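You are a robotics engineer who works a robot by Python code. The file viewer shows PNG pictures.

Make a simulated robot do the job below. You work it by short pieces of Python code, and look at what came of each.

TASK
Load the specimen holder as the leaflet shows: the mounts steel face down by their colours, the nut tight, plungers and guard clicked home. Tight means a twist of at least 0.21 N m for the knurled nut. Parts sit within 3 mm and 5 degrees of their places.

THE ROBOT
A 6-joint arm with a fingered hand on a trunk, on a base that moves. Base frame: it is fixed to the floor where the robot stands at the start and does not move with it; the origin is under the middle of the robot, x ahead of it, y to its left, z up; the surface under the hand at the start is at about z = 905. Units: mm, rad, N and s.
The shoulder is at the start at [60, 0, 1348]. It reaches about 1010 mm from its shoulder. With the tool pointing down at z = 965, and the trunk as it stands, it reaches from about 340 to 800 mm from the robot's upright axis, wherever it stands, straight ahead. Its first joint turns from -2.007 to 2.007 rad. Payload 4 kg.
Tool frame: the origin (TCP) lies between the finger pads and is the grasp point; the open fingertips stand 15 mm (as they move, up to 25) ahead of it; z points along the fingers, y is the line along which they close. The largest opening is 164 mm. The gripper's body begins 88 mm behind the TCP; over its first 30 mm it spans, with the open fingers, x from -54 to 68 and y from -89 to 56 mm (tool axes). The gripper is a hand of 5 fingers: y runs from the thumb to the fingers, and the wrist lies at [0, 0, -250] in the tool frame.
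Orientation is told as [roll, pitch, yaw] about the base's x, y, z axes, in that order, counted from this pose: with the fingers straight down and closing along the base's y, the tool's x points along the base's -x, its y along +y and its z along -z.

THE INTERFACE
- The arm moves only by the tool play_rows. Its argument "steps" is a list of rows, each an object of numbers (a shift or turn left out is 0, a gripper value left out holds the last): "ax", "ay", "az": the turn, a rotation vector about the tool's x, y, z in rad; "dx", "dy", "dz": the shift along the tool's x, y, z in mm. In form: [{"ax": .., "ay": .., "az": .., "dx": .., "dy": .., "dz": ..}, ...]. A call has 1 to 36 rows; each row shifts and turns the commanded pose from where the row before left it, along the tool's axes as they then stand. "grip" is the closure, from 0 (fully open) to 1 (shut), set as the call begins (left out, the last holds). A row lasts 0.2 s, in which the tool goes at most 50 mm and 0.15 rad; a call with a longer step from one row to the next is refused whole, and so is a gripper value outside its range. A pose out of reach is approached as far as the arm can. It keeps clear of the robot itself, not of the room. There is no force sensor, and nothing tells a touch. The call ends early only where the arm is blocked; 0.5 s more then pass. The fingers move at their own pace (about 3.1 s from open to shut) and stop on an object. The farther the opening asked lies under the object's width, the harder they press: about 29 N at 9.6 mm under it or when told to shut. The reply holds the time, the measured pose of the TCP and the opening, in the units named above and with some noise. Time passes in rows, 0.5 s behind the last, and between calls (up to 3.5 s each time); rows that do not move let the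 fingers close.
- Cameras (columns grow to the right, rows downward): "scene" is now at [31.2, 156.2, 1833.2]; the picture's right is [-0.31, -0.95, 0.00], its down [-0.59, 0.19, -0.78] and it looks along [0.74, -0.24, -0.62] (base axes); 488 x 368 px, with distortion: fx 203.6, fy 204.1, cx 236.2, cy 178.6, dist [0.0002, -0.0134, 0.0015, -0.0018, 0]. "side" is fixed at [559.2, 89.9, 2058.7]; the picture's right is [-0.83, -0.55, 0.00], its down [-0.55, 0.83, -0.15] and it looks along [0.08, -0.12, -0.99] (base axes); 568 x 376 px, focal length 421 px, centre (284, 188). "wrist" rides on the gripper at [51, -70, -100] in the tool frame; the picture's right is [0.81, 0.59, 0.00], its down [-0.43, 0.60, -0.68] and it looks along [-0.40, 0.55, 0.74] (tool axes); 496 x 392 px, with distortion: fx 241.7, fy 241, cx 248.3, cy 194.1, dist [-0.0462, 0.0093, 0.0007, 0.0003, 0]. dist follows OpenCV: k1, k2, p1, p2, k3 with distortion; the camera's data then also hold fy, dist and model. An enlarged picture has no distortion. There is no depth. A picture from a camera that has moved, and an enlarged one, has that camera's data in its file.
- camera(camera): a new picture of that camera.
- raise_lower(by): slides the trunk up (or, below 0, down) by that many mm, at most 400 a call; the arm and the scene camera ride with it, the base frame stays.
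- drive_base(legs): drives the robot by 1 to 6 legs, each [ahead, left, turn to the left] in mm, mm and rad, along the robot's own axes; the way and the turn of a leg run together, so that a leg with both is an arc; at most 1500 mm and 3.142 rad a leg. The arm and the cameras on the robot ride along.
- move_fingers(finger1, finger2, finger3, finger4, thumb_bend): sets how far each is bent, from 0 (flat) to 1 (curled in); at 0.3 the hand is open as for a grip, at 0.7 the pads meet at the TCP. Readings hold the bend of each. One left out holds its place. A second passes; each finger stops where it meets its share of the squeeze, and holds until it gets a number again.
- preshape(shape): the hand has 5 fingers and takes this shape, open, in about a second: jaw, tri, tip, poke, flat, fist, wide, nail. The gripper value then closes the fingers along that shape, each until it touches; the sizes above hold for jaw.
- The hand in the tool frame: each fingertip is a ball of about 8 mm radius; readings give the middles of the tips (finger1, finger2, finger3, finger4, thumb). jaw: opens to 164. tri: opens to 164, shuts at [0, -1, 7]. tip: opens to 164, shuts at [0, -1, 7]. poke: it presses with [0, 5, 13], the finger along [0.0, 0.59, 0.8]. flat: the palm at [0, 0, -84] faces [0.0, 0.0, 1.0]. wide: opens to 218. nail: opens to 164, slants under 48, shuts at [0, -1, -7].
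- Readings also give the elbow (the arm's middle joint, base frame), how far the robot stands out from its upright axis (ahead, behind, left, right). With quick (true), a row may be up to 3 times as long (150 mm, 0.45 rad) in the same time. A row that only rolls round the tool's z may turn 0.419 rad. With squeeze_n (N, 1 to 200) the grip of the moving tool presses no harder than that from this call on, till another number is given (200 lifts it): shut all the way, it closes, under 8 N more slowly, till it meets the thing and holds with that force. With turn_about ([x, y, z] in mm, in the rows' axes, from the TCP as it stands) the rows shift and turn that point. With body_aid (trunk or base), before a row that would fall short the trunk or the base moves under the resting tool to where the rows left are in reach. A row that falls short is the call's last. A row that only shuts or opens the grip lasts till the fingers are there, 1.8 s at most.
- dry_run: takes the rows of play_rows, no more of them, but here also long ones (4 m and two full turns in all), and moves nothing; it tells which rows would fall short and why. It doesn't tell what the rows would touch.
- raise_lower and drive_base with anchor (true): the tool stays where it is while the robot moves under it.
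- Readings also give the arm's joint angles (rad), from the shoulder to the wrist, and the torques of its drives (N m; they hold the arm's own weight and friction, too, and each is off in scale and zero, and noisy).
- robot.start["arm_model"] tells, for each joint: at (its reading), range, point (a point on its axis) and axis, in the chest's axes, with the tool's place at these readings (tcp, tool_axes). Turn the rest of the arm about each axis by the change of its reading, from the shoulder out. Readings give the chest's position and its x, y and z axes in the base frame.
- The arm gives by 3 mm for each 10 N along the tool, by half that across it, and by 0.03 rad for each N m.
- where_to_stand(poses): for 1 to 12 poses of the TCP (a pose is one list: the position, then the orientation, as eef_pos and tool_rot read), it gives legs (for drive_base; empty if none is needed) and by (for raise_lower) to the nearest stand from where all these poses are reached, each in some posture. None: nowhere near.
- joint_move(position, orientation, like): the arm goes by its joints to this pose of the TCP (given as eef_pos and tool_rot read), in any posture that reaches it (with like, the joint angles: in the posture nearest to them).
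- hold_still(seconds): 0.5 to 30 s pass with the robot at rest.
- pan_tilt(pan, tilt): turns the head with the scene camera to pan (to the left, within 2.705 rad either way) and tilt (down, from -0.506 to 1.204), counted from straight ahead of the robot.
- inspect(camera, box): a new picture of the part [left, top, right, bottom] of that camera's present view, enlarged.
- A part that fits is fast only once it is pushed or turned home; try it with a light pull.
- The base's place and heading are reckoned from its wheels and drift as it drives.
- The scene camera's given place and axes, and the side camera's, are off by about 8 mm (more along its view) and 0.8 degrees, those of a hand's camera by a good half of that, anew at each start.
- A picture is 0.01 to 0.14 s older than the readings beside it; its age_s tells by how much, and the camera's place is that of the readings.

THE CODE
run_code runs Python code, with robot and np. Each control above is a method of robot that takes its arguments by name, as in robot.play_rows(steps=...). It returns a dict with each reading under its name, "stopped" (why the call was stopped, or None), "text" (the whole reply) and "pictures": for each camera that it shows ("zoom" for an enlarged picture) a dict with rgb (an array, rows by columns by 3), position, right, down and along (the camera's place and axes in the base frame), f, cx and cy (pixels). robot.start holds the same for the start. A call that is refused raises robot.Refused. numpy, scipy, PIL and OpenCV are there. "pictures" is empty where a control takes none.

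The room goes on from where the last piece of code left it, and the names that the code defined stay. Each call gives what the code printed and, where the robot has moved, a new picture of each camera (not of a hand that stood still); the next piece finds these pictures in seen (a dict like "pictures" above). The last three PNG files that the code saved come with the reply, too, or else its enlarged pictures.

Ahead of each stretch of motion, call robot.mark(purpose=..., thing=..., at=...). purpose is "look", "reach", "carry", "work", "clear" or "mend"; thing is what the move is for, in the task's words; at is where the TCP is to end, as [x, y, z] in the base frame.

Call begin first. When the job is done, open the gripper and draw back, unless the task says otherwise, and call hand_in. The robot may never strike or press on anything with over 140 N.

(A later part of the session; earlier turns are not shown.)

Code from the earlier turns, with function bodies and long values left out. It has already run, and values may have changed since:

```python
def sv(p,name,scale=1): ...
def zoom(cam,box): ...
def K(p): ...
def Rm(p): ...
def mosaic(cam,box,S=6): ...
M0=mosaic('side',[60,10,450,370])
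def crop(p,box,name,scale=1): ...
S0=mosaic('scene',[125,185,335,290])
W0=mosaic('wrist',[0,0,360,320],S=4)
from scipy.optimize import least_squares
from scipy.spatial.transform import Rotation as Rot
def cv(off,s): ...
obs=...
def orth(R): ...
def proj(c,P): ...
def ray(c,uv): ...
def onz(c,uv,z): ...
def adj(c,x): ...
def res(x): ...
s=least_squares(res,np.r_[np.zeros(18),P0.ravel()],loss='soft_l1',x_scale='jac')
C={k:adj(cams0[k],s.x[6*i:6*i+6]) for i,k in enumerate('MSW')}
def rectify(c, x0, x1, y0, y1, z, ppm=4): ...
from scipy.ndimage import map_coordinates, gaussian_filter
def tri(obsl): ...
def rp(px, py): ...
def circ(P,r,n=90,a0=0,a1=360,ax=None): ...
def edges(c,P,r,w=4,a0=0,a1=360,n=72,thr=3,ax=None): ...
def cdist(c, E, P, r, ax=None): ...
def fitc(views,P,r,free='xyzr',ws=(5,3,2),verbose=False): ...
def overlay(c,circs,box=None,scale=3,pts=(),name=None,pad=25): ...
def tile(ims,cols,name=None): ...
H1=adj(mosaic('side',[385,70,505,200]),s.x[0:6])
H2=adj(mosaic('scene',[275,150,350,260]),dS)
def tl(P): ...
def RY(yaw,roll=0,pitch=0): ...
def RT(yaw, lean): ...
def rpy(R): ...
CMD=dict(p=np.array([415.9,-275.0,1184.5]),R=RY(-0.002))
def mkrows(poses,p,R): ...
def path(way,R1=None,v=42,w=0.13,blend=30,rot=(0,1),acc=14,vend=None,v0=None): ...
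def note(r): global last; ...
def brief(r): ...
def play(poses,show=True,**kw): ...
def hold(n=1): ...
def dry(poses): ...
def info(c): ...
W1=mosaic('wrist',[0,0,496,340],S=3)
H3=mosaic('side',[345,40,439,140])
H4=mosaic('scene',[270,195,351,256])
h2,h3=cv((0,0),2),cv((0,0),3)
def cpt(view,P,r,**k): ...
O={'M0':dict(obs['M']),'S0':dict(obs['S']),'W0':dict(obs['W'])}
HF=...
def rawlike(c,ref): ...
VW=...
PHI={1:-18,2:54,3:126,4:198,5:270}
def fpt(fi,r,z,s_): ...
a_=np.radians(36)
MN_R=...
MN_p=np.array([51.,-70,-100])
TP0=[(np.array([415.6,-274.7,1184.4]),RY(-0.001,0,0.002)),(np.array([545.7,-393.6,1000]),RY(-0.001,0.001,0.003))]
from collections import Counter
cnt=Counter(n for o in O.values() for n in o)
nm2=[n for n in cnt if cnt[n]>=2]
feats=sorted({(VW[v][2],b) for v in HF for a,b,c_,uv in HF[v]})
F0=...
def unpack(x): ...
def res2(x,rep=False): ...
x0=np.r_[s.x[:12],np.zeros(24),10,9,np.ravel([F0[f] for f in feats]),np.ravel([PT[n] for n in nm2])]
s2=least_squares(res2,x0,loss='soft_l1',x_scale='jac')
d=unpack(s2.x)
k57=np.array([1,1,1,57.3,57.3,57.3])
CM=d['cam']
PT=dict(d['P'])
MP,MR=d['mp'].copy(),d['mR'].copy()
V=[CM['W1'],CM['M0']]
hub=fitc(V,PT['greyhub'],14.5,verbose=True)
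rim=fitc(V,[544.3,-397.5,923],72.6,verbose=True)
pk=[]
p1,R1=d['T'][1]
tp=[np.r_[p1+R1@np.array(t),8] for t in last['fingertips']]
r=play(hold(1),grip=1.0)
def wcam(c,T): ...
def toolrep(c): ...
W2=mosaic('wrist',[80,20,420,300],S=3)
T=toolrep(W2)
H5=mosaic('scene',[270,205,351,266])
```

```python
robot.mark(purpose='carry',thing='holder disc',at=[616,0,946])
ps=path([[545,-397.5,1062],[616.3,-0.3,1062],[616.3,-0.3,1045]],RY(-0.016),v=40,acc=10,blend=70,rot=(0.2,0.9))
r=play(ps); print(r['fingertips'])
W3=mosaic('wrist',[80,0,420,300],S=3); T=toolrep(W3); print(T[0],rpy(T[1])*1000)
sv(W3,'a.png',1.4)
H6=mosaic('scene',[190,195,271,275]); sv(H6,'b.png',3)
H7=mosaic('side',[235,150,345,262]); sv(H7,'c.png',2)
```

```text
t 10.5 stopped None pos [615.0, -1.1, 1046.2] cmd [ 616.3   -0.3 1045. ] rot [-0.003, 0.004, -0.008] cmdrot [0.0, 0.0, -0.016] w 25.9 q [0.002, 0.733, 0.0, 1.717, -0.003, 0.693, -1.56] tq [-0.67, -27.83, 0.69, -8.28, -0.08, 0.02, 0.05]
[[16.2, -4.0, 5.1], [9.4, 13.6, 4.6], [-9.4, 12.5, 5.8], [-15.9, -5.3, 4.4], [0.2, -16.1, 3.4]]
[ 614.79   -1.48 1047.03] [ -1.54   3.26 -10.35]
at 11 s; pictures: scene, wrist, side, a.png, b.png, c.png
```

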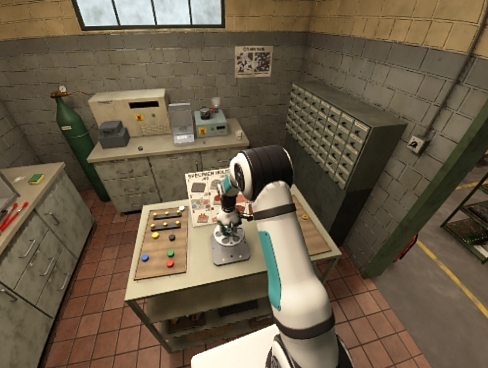

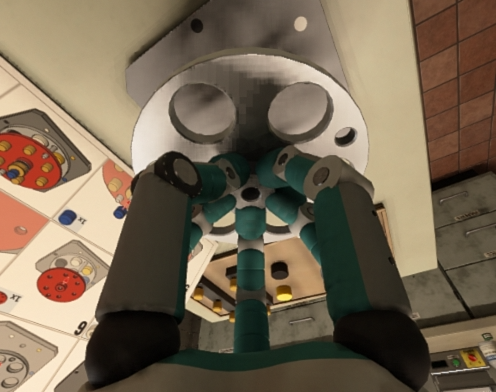

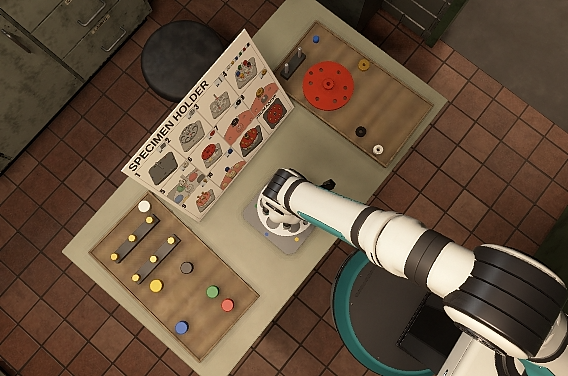

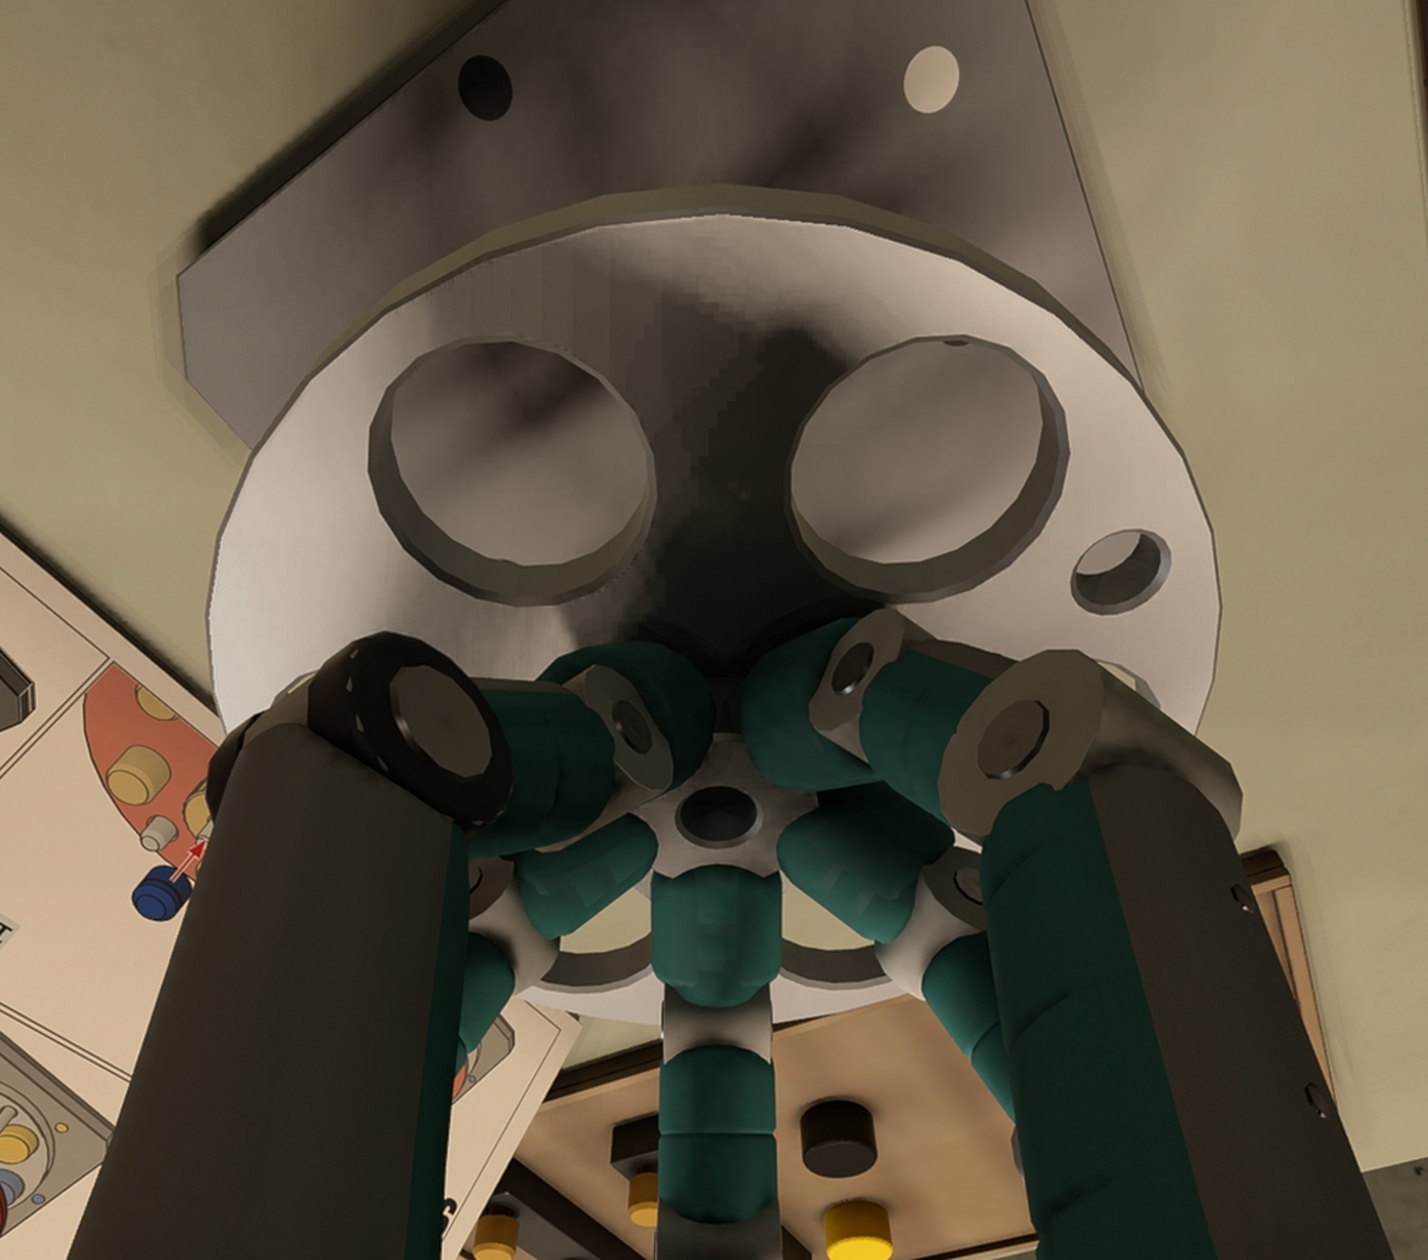

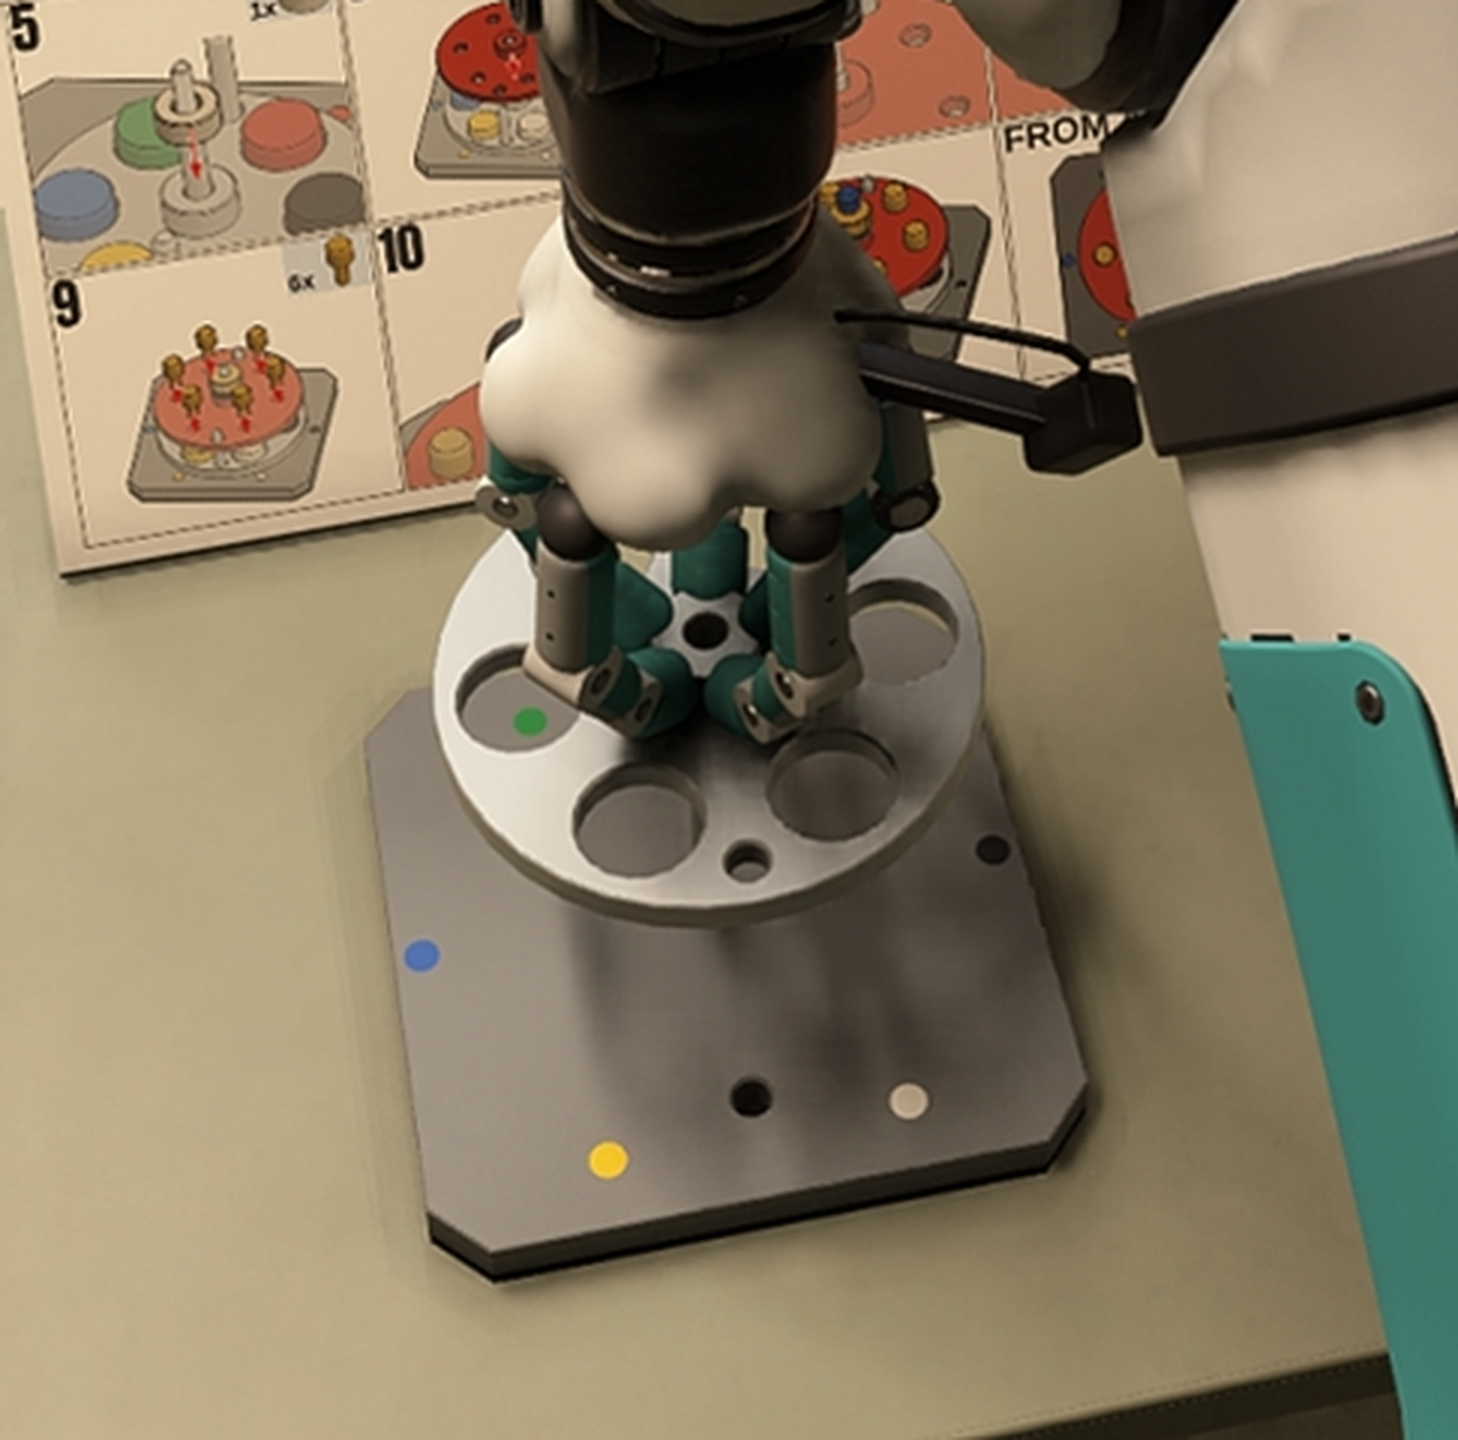

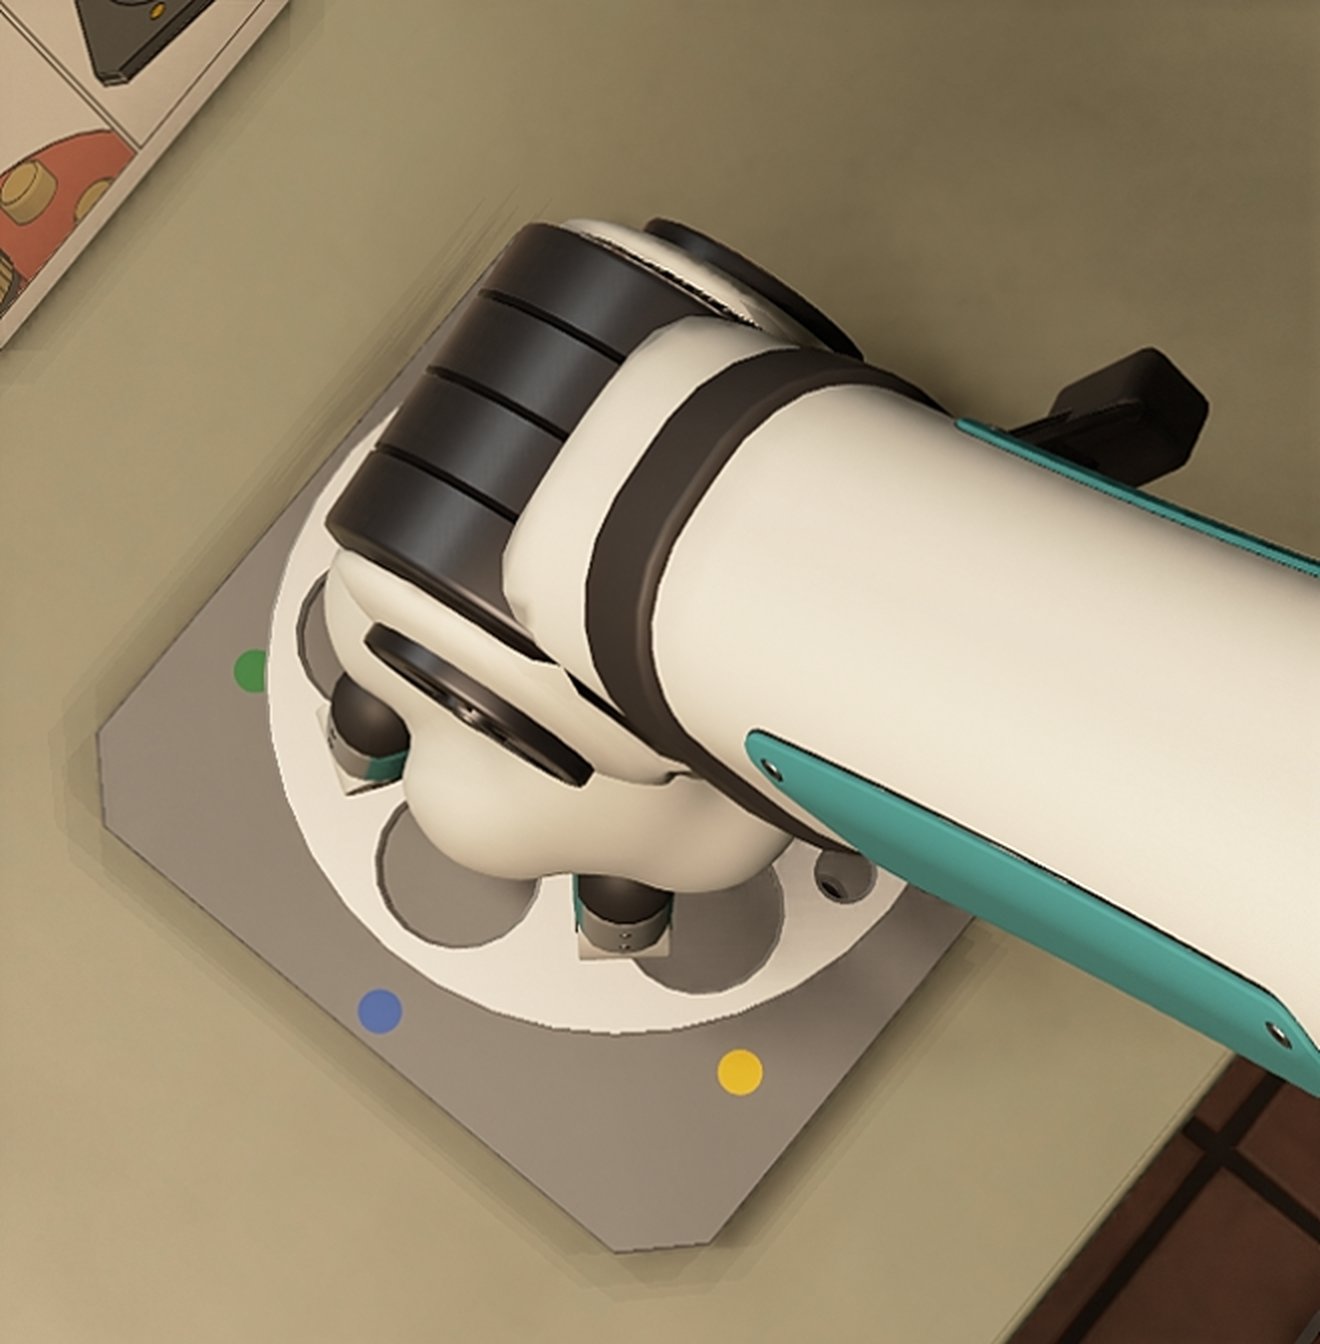

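```python
def rel(c,raw0,cal0):
    """calibrated camera for raw picture c, given a raw/calibrated pair of the same camera"""
    A=orth(Rm(raw0)); dR=orth(Rm(cal0))@A.T; dp=A@(cal0['position']-raw0['position'])
    B=orth(Rm(c)); o={k:v for k,v in c.items() if k!='_f'}; o['position']=np.array(c['position'])+B.T@dp; o['right'],o['down'],o['along']=dR@B; return o
scam=lambda c: rel(c,S0,CM['S0'])
mcam=lambda c: rel(c,M0,CM['M0'])
def adjc(c,x,piv=None):
    o=dict(c); Q=Rot.from_rotvec(x[3:6]).as_matrix(); R=Rm(c)@Q.T
    pv=c['position'] if piv is None else piv
    o['position']=pv+Q@(c['position']-pv)+x[:3]; o['right'],o['down'],o['along']=R; return o
def jfit(views,static,model,pose,psig=(5,5,5,.05,.05,.05),ws=(6,4,2.5,2),vis=None,show=True):
    """views: [(cam,sig_p,sig_r)], static: [(xyz,r[,a0,a1])], model: [(xyz,r[,a0,a1])] in pose (p,R)"""
    nv=len(views); x=np.zeros(6*nv+6); psig=np.array(psig,float)
    for c,_,_ in views:
        if '_f' not in c: c['_f']=gaussian_filter(c['rgb'].astype(np.float32),(0.7,0.7,0))
    def state(x):
        cs=[adjc(v[0],x[6*i:6*i+6]) for i,v in enumerate(views)]
        p=pose[0]+x[-6:-3]; R=Rot.from_rotvec(x[-3:]).as_matrix()@pose[1]
        cl=[(np.array(q[0],float),q[1],None,q[2:]) for q in static]+[(p+R@np.array(q[0],float),q[1],R[:,2],q[2:]) for q in model]
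        return cs,p,R,cl
    for w in ws:
        cs,p,R,cl=state(x); E=[]
        for i,c in enumerate(cs):
            for j,(P,r_,ax,arc) in enumerate(cl):
                if vis and vis[i] is not None and j not in vis[i]: continue
                if (P-c['position'])@c['along']<10: continue
                rp_=r_*c['f']/np.linalg.norm(P-c['position']); n=int(np.clip(rp_*1.5,24,120))
                ww=w*(1.5 if c['f']/np.linalg.norm(P-c['position'])>3 else 1)
                e=edges(c,P,r_,min(ww,max(1.5,rp_*0.8)),*(arc or (0,360)),n=n,ax=ax)
                if len(e)>4: E.append((i,j,e))
        def f(x):
            cs,p,R,cl=state(x)
            r=[cdist(cs[i],e,cl[j][0],cl[j][1],cl[j][2]) for i,j,e in E]
            r=np.concatenate(r); sc=max(0.5,w/4); r=np.sign(r)*np.sqrt(np.log1p((r/sc)**2))*0.6
            return np.r_[r,np.concatenate([x[6*i:6*i+6]/([v[1]]*3+[v[2]]*3) for i,v in enumerate(views)]),x[-6:]/psig]
        so=least_squares(f,x,x_scale=np.tile([1,1,1,.005,.005,.005],nv+1),max_nfev=25); x=so.x
    cs,p,R,cl=state(x)
    if show:
        for i in range(nv):
            print(' view',i,'adj',x[6*i:6*i+6]*k57,{j:(len(e),round(float(np.median(np.abs(cdist(cs[i],e,*cl[j][:3])))),1)) for ii,j,e in E if ii==i})
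        print(' pose',p,'rpy deg',Rot.from_matrix(R).as_euler('xyz',degrees=True))
    return cs,p,R,[np.r_[P,r_,ax if ax is not None else [0,0,1]] for P,r_,ax,_ in cl]
DOTS=['dr','dk','dw','dy','db','dg']
PC=np.mean([PT[n] for n in DOTS],0); 
ang=np.mean([((np.degrees(np.arctan2(*(PT[n]-PC)[1::-1]))-a+180)%360-180) for n,a in zip(DOTS,[-30,-90,-150,150,90,30])]); print('plate',PC,ang,[np.linalg.norm(PT[n]-PC).round(2) for n in DOTS])
PA=np.radians(ang)
def pol(r,a,z=0): return np.array([r*np.cos(np.radians(a)),r*np.sin(np.radians(a)),z])
def onplate(r,a,z=0): return PC+pol(r,a+np.degrees(PA),z)
ST=[(PT[n],4.92) for n in DOTS]
DISC=[(pol(50,30+60*k),17.1) for k in range(6)]+[(pol(60.8,0),6.3),(pol(60.8,180),6.3),((0,0,0),72.2),((0,0,13.4),6.1)]
Rz=lambda a: Rot.from_rotvec([0,0,a]).as_matrix()
# the disc as it lay (check of the model)
cs,p,R,cl=jfit([(CM['W1'],.1,.0005),(CM['M0'],.05,.0001)],[],DISC,(np.array([544.4,-397.5,923]),Rz(np.radians(-4.9))))
w3=wcam(W3,(np.array([615.2,-1,1046.5]),RY(-0.01,-0.002,0.003))); h6=scam(H6); h7=mcam(H7)
cs,p,R,cl=jfit([(w3,1.5,.004),(h6,1,.001),(h7,.05,.0001)],ST,DISC,(np.array([615.3,-1,1030.5]),Rz(np.radians(-5.5))),vis=[[1,2,7,8,9,10,11,13,14,15],[1,2,3,4,5,7,8,9,10,13,14,15],[3,4,5,7,8,13,14]])
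overlay(cs[0],cl,box=[100,0,950,800],scale=1.6,name='a.png'); overlay(cs[1],cl,box=[110,150,380,430],scale=5,name='b.png'); overlay(cs[2],cl,box=[40,150,500,640],scale=2.5,name='c.png');
```

```text
plate [615.59  -0.16 920.57] -5.696895062432826 [np.float64(81.91), np.float64(81.82), np.float64(81.78), np.float64(81.86), np.float64(81.81), np.float64(81.81)]
 view 0 adj [-0.11 -0.07  0.04 -0.01  0.02  0.  ] {0: (65, 0.2), 1: (66, 0.2), 2: (46, 0.3), 3: (99, 0.4), 4: (85, 0.3), 5: (61, 0.3), 7: (34, 0.3), 8: (93, 0.4), 9: (34, 0.6)}
 view 1 adj [ 0.03  0.02 -0.01  0.01 -0.01  0.  ] {0: (27, 0.4), 1: (24, 0.5), 2: (28, 0.4), 3: (31, 0.4), 4: (28, 0.3), 5: (25, 0.4), 6: (13, 0.2), 7: (16, 0.2), 8: (113, 0.6), 9: (24, 0.5)}
 pose [ 544.34 -397.76  922.75] rpy deg [-0.19  0.03 -5.03]
 view 0 adj [-0.31  0.31 -0.36 -0.01  0.08 -0.03] {1: (24, 0.0), 2: (24, 0.3), 7: (50, 0.3), 8: (28, 0.6), 9: (110, 0.6), 10: (105, 0.5), 11: (22, 1.0), 13: (46, 0.6), 14: (77, 0.9), 15: (37, 1.6)}
 view 1 adj [ 0.25 -0.12 -0.36  0.01 -0.   -0.02] {1: (24, 0.1), 2: (24, 0.1), 3: (24, 0.1), 4: (24, 0.1), 5: (24, 0.2), 7: (27, 0.2), 8: (32, 0.3), 9: (31, 0.4), 10: (25, 0.2), 13: (24, 0.4), 14: (93, 0.3), 15: (24, 0.3)}
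 view 2 adj [-0.    0.01  0.    0.    0.    0.  ] {3: (24, 0.1), 4: (24, 0.1), 5: (19, 0.1), 7: (40, 0.2), 8: (33, 0.2), 13: (18, 0.2), 14: (79, 0.3)}
 pose [ 614.97   -1.12 1029.14] rpy deg [-2.03 -0.25 -6.88]
at 11 s; pictures: a.png, b.png, c.png
```

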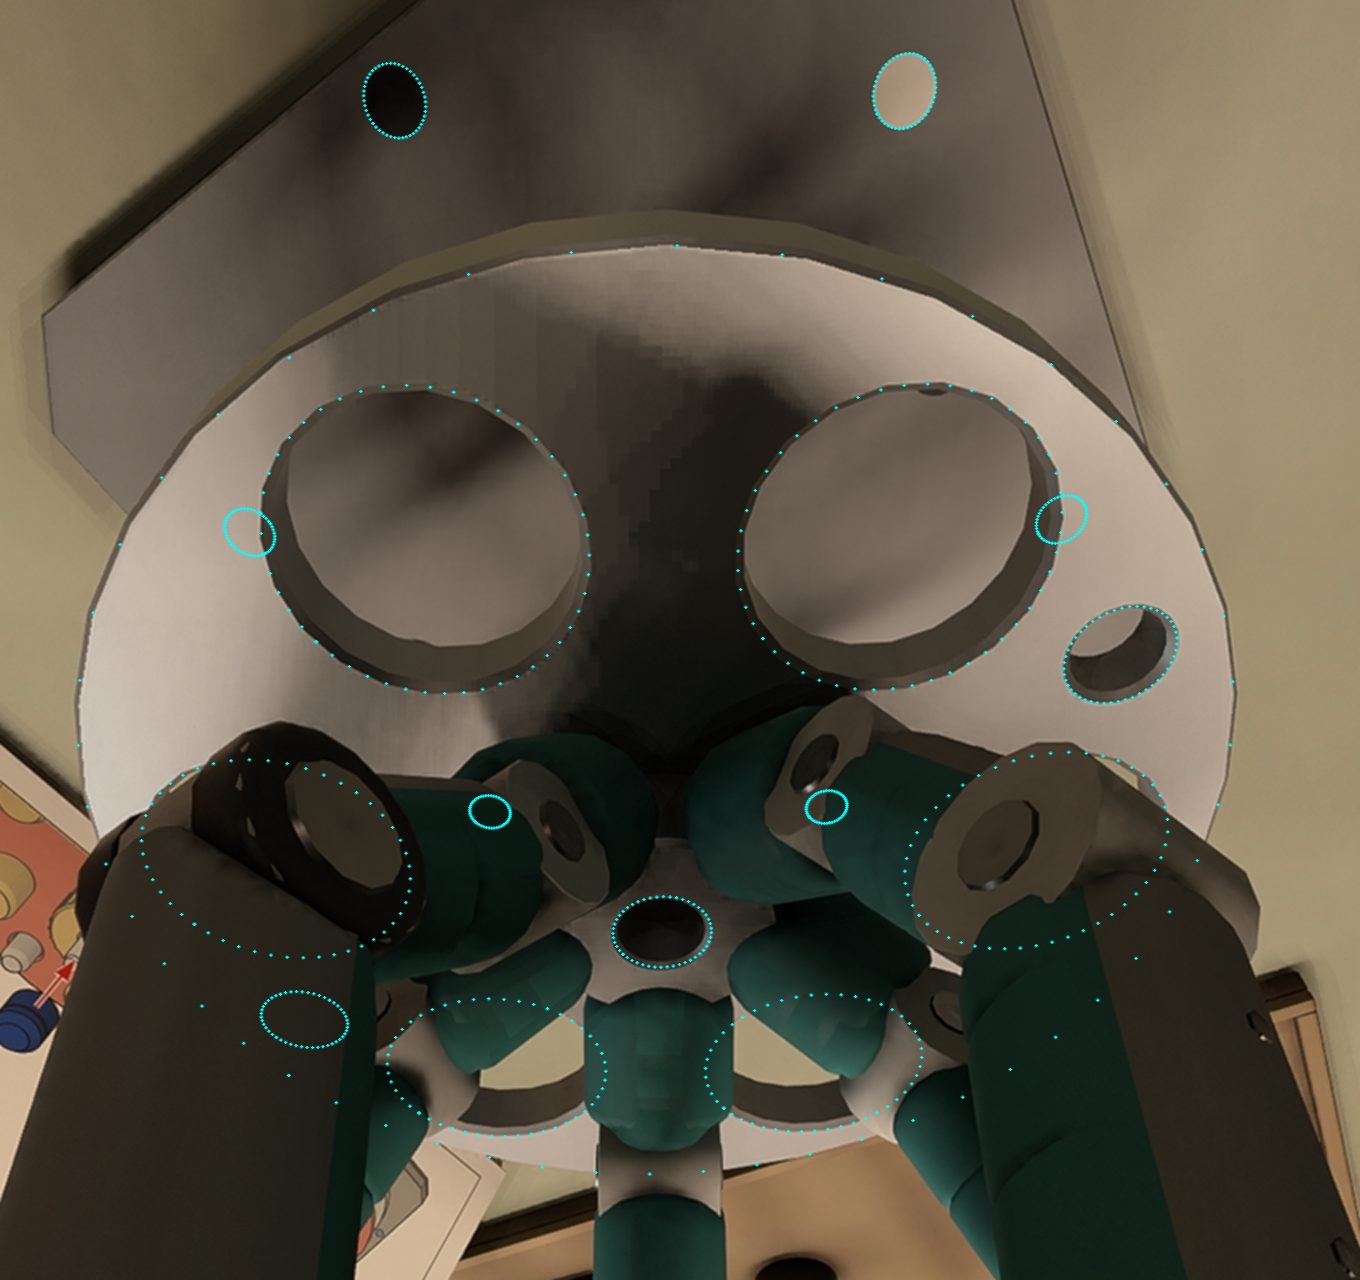

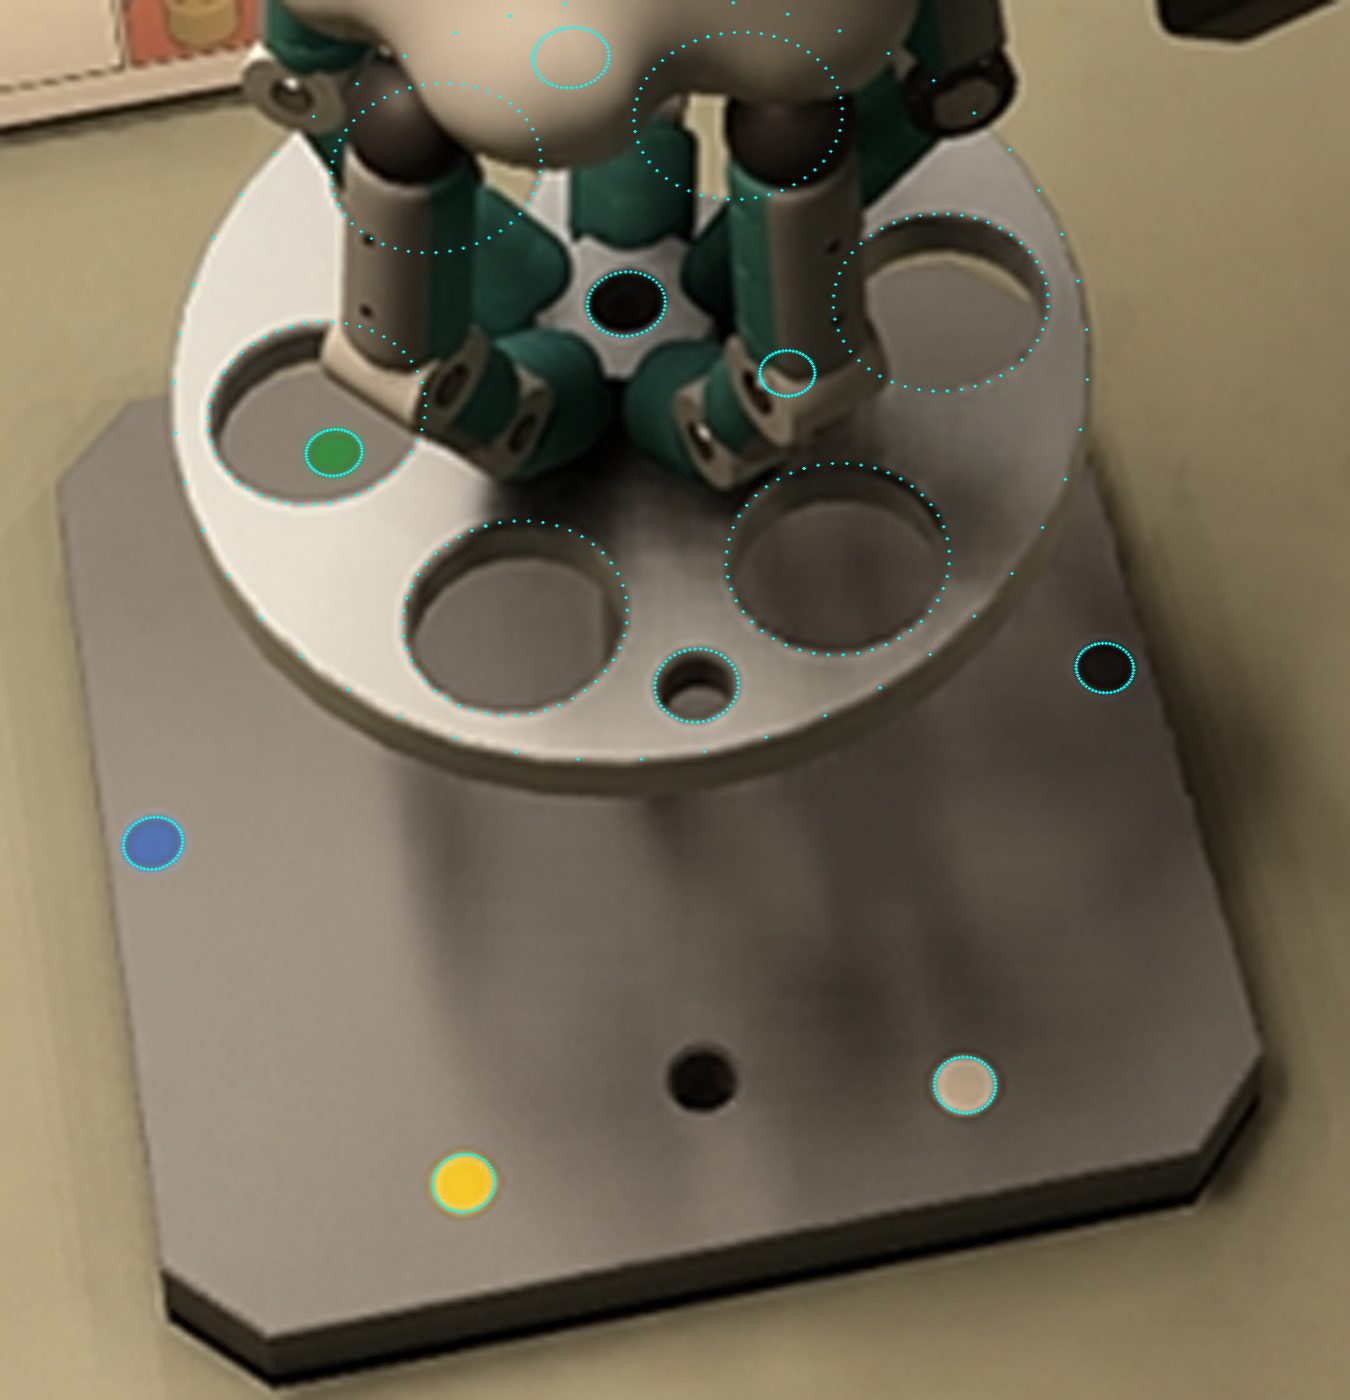

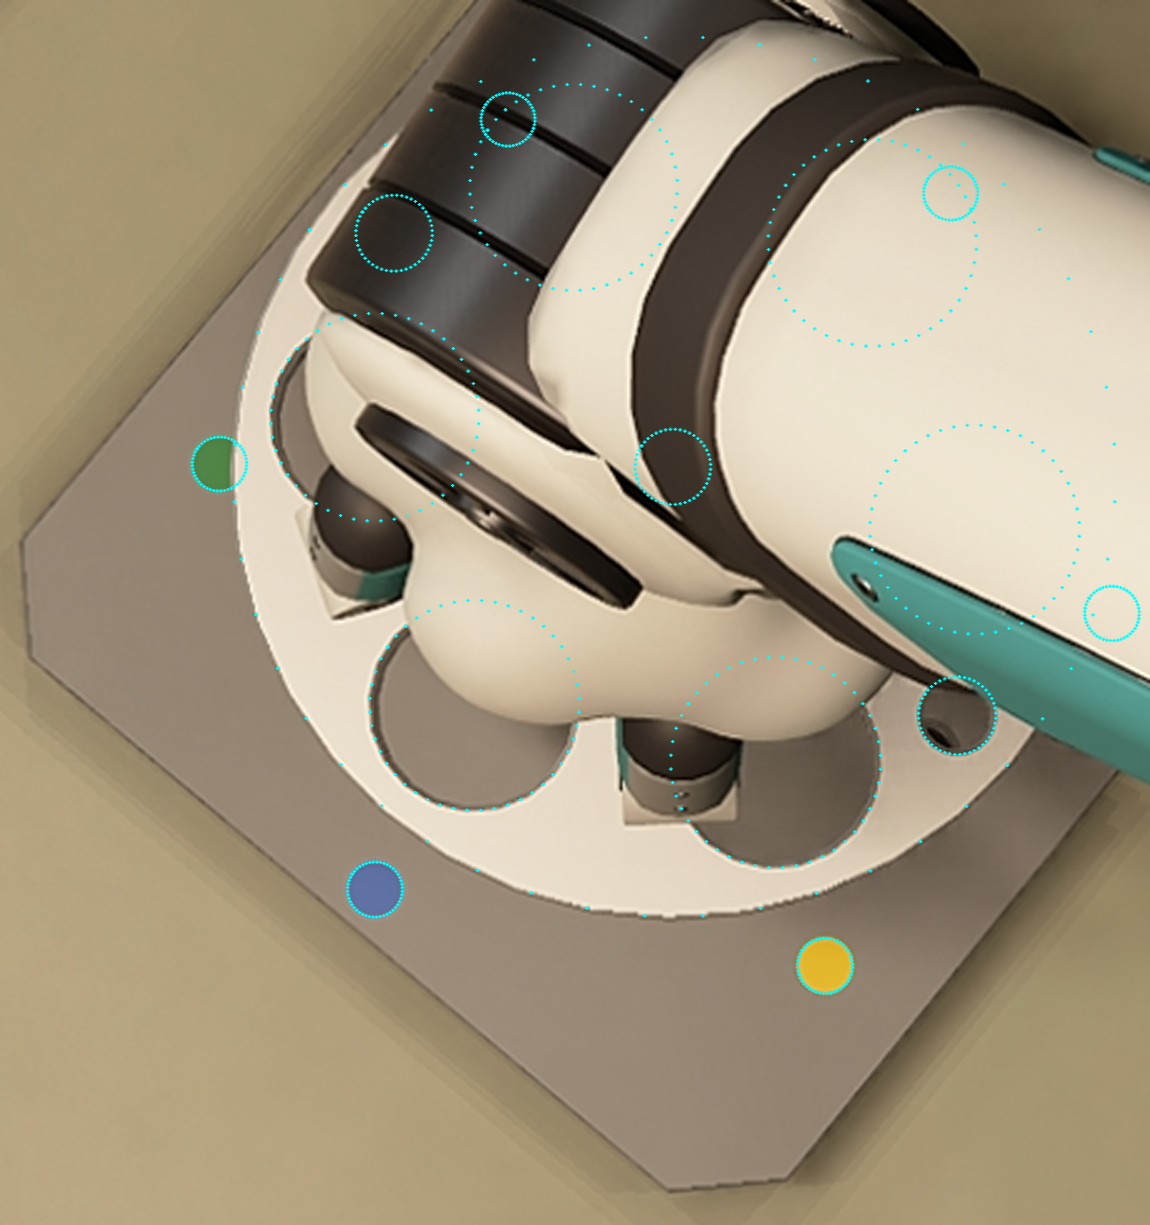

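```python
def goal(p,R,pg,Rg):
    """commanded pose that takes the held part from (p,R) to (pg,Rg)"""
    Q=Rg@R.T; return np.asarray(pg,float)+Q@(CMD['p']-p),Q@CMD['R']
def tool_of(c):
    R=Rm(c).T@MR; return c['position']-R@MP,R
print(tool_of(cs[0])[0],rpy(tool_of(cs[0])[1]))
pg,Rg=goal(p,R,[615.65,-0.15,999],Rz(PA)); print(pg,rpy(Rg))
ps=path([pg+[0,0,23],pg],Rg,v=8,acc=4,blend=4,rot=(0,0.25),w=0.02); print(len(ps))
r=play(ps); print(r['fingertips'])
def shots(wbox=(80,0,420,300),sbox=None,mbox=None,S=3):
    out=[]
    W=mosaic('wrist',list(wbox),S=S); T=toolrep(W); 
    pe=np.array(last['eef_pos']); Re=RY(last['tool_rot'][2],*last['tool_rot'][:2])
    Tm=((T[0]+pe)/2,Rot.from_matrix([T[1],Re]).mean().as_matrix()); print('tool',Tm[0],rpy(Tm[1])*1000)
    out.append(wcam(W,Tm))
    if sbox: out.append(scam(mosaic('scene',list(sbox))))
    if mbox: out.append(mcam(mosaic('side',list(mbox))))
    return out
w3,h6,h7=shots(sbox=[190,210,271,271],mbox=[235,180,329,242])
cs,p,R,cl=jfit([(w3,1.5,.004),(h6,1,.001),(h7,.05,.0001)],ST,DISC,(np.array([615.65,-.15,999]),Rz(PA)),vis=[[1,2,7,8,9,10,11,13,14,15],[1,2,3,4,7,8,9,10,13,14,15],[3,4,5,7,8,13,14]])
overlay(cs[0],cl,box=[100,0,950,800],scale=1.4,name='a.png'); overlay(cs[1],cl,box=[110,60,380,340],scale=4,name='b.png');
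```

```text
[ 614.8    -0.73 1046.06] [-0.    0.   -0.01]
[ 616.98    0.13 1014.88] [0.04 0.   0.  ]
6
t 12.0 stopped None pos [615.5, 2.4, 1013.8] cmd [ 617.     0.1 1014.9] rot [0.033, 0.006, 0.005] cmdrot [0.036, 0.001, 0.005] w 25.9 q [0.014, 0.796, 0.0, 1.703, 0.056, 0.646, -1.635] tq [-0.93, -29.54, 0.82, -7.67, -0.08, -0.08, 0.17]
[[16.2, -4.0, 5.1], [9.4, 13.6, 4.6], [-9.4, 12.5, 5.8], [-15.9, -5.3, 4.4], [0.2, -16.1, 3.4]]
tool [ 615.44    1.63 1014.31] [33.26  4.78  4.98]
 view 0 adj [-0.36 -1.8   1.64 -0.03 -0.1  -0.08] {1: (26, 0.1), 2: (26, 0.3), 7: (47, 0.4), 8: (28, 0.6), 9: (110, 0.5), 10: (102, 0.5), 11: (24, 1.1), 13: (46, 0.5), 14: (77, 0.6), 15: (36, 1.6)}
 view 1 adj [ 0.33 -0.38  0.16  0.02  0.01 -0.04] {1: (24, 0.2), 2: (24, 0.1), 3: (24, 0.1), 4: (24, 0.1), 7: (27, 0.2), 8: (30, 0.2), 9: (28, 0.4), 10: (21, 0.1), 13: (24, 0.5), 14: (96, 0.4), 15: (24, 0.4)}
 view 2 adj [-0.    0.02 -0.    0.    0.    0.  ] {3: (24, 0.1), 4: (24, 0.1), 5: (23, 0.1), 7: (39, 0.2), 8: (34, 0.2), 13: (24, 0.2), 14: (72, 0.3)}
 pose [615.61  -0.15 999.03] rpy deg [ 0.03  0.11 -5.66]
at 12 s; pictures: scene, wrist, side, a.png, b.png
```

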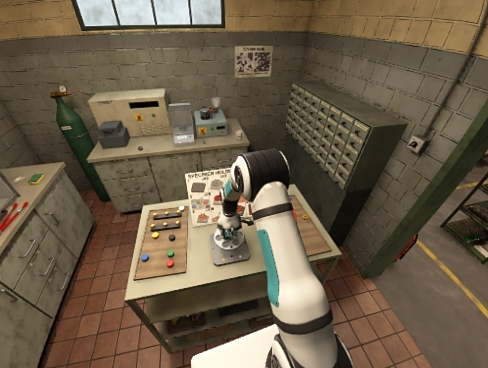

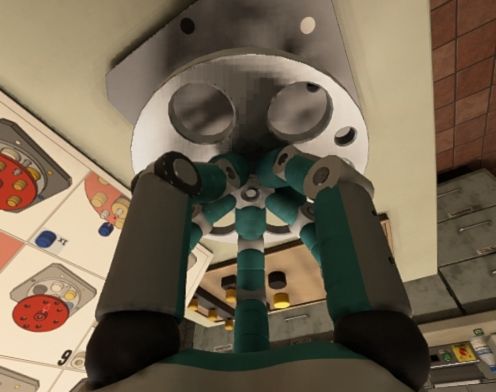

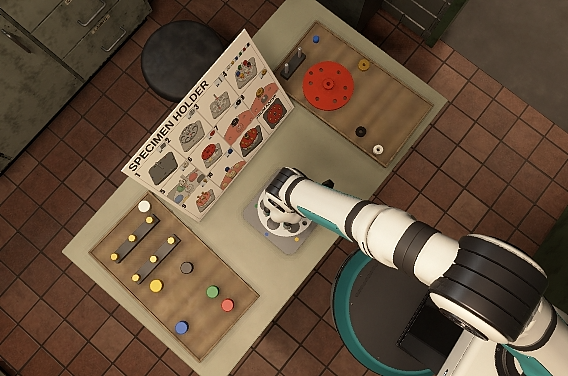

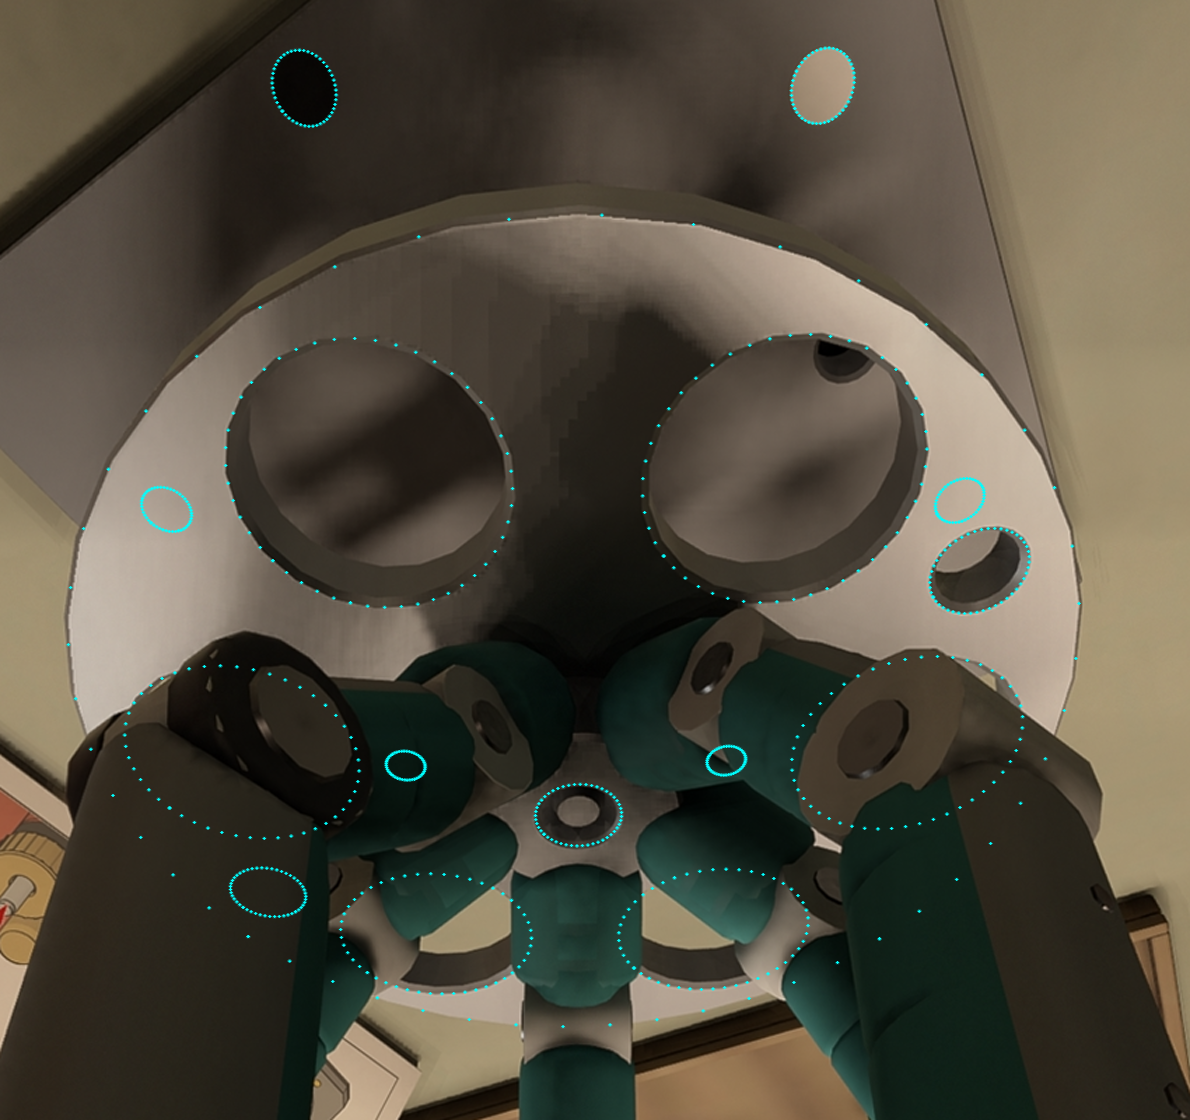

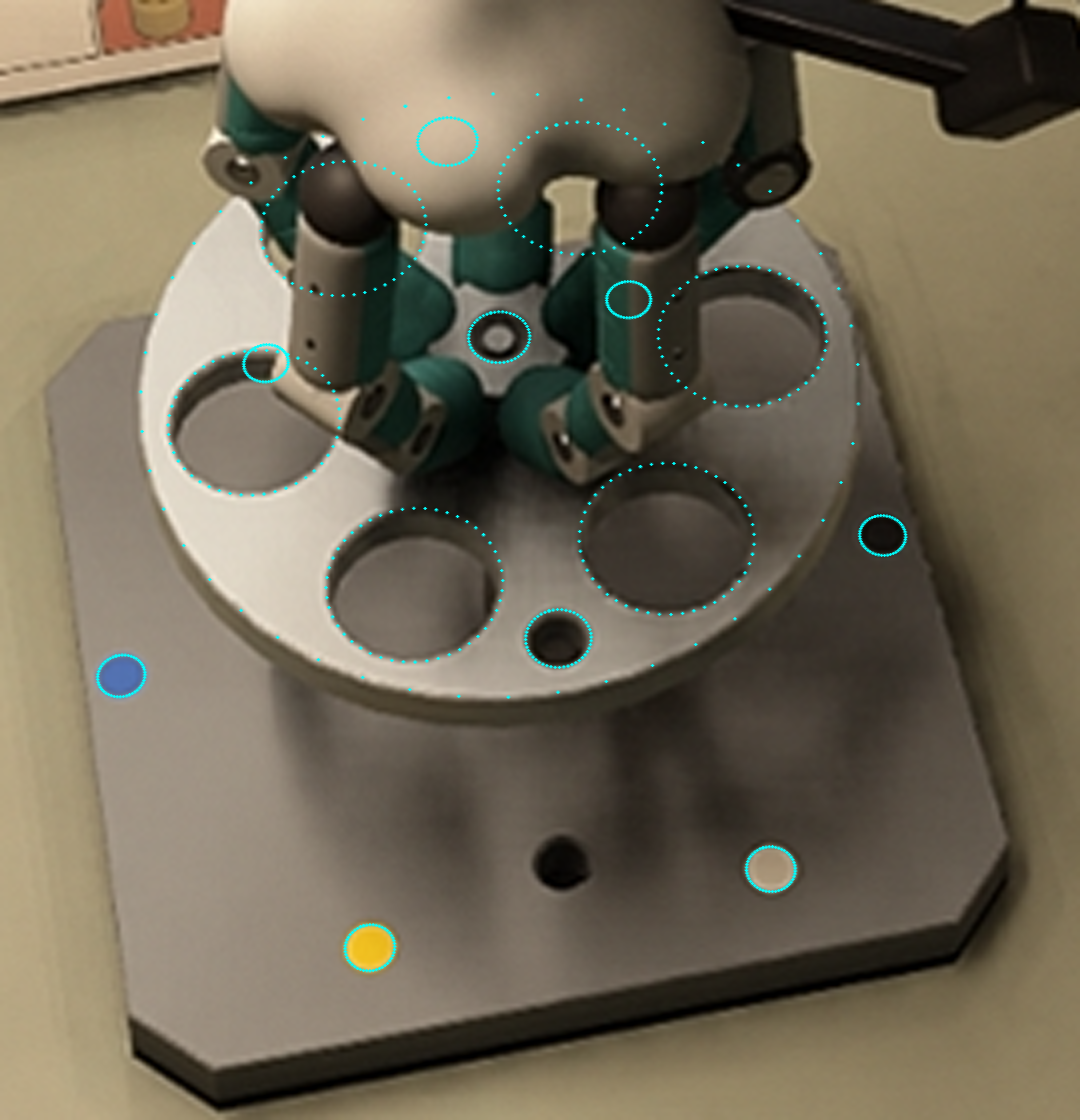

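```python
for dz in (-7,-8,-9):
    e=edges(cs[1],p+[0,0,dz],72.7,2,140,200,40); print(dz,np.median(cdist(cs[1],e,p+[0,0,dz],72.7)),len(e))
r=play(path([CMD['p']+[0,0,-69.8]],v=12,acc=4)); print(r['fingertips'])
w3,h6,h7=shots(sbox=[190,215,271,276],mbox=[235,180,329,242])
cs,p,R,cl=jfit([(w3,1.5,.004),(h6,1,.001),(h7,.05,.0001)],ST,DISC,(np.array([615.65,-.15,929.3]),Rz(PA)),vis=[[1,2,7,8,9,10,11,13,14,15],[1,2,3,4,7,8,9,10,13,14,15],[3,4,5,7,8,13,14]])
overlay(cs[0],cl,box=[100,0,950,800],scale=1.4,name='a.png'); overlay(cs[1],cl,box=[110,30,380,310],scale=4,name='b.png');
```

```text
-7 1.50832340268266 32
-8 0.8688054941596269 36
-9 0.14683101926427217 36
t 14.1 stopped None pos [615.1, 0.2, 949.7] cmd [617.    0.1 945.1] rot [0.035, 0.002, 0.005] cmdrot [0.036, 0.001, 0.005] w 25.4 q [0.016, 0.944, 0.0, 1.644, 0.068, 0.555, -1.649] tq [-0.44, -23.43, 0.79, -4.56, -0.08, -0.06, 0.01]
[[17.0, -3.7, 5.3], [10.3, 14.3, 5.1], [-9.4, 12.5, 5.8], [-17.0, -3.2, 4.3], [0.2, -16.1, 3.4]]
tool [615.63   0.09 949.51] [35.17  1.13  5.26]
 view 0 adj [-0.63 -0.04 -0.1  -0.15 -0.13 -0.13] {1: (39, 0.2), 2: (38, 0.4), 7: (35, 0.4), 8: (42, 0.4), 9: (109, 0.4), 10: (103, 0.5), 11: (27, 1.3), 13: (46, 0.2), 14: (80, 0.7), 15: (29, 1.3)}
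 view 1 adj [ 0.4  -0.18 -0.09  0.   -0.01 -0.02] {1: (24, 0.2), 2: (24, 0.1), 3: (24, 0.1), 4: (24, 0.1), 7: (26, 0.4), 8: (29, 0.3), 9: (29, 0.4), 10: (21, 0.4), 13: (24, 0.3), 14: (95, 0.3), 15: (21, 0.3)}
 view 2 adj [ 0.    0.02  0.    0.01 -0.    0.  ] {3: (24, 0.1), 4: (24, 0.1), 5: (24, 0.1), 7: (40, 0.2), 8: (33, 0.1), 13: (23, 0.1), 14: (79, 0.3)}
 pose [615.17  -0.14 930.22] rpy deg [-0.19  0.17 -3.77]
at 14 s; pictures: scene, wrist, side, a.png, b.png
```

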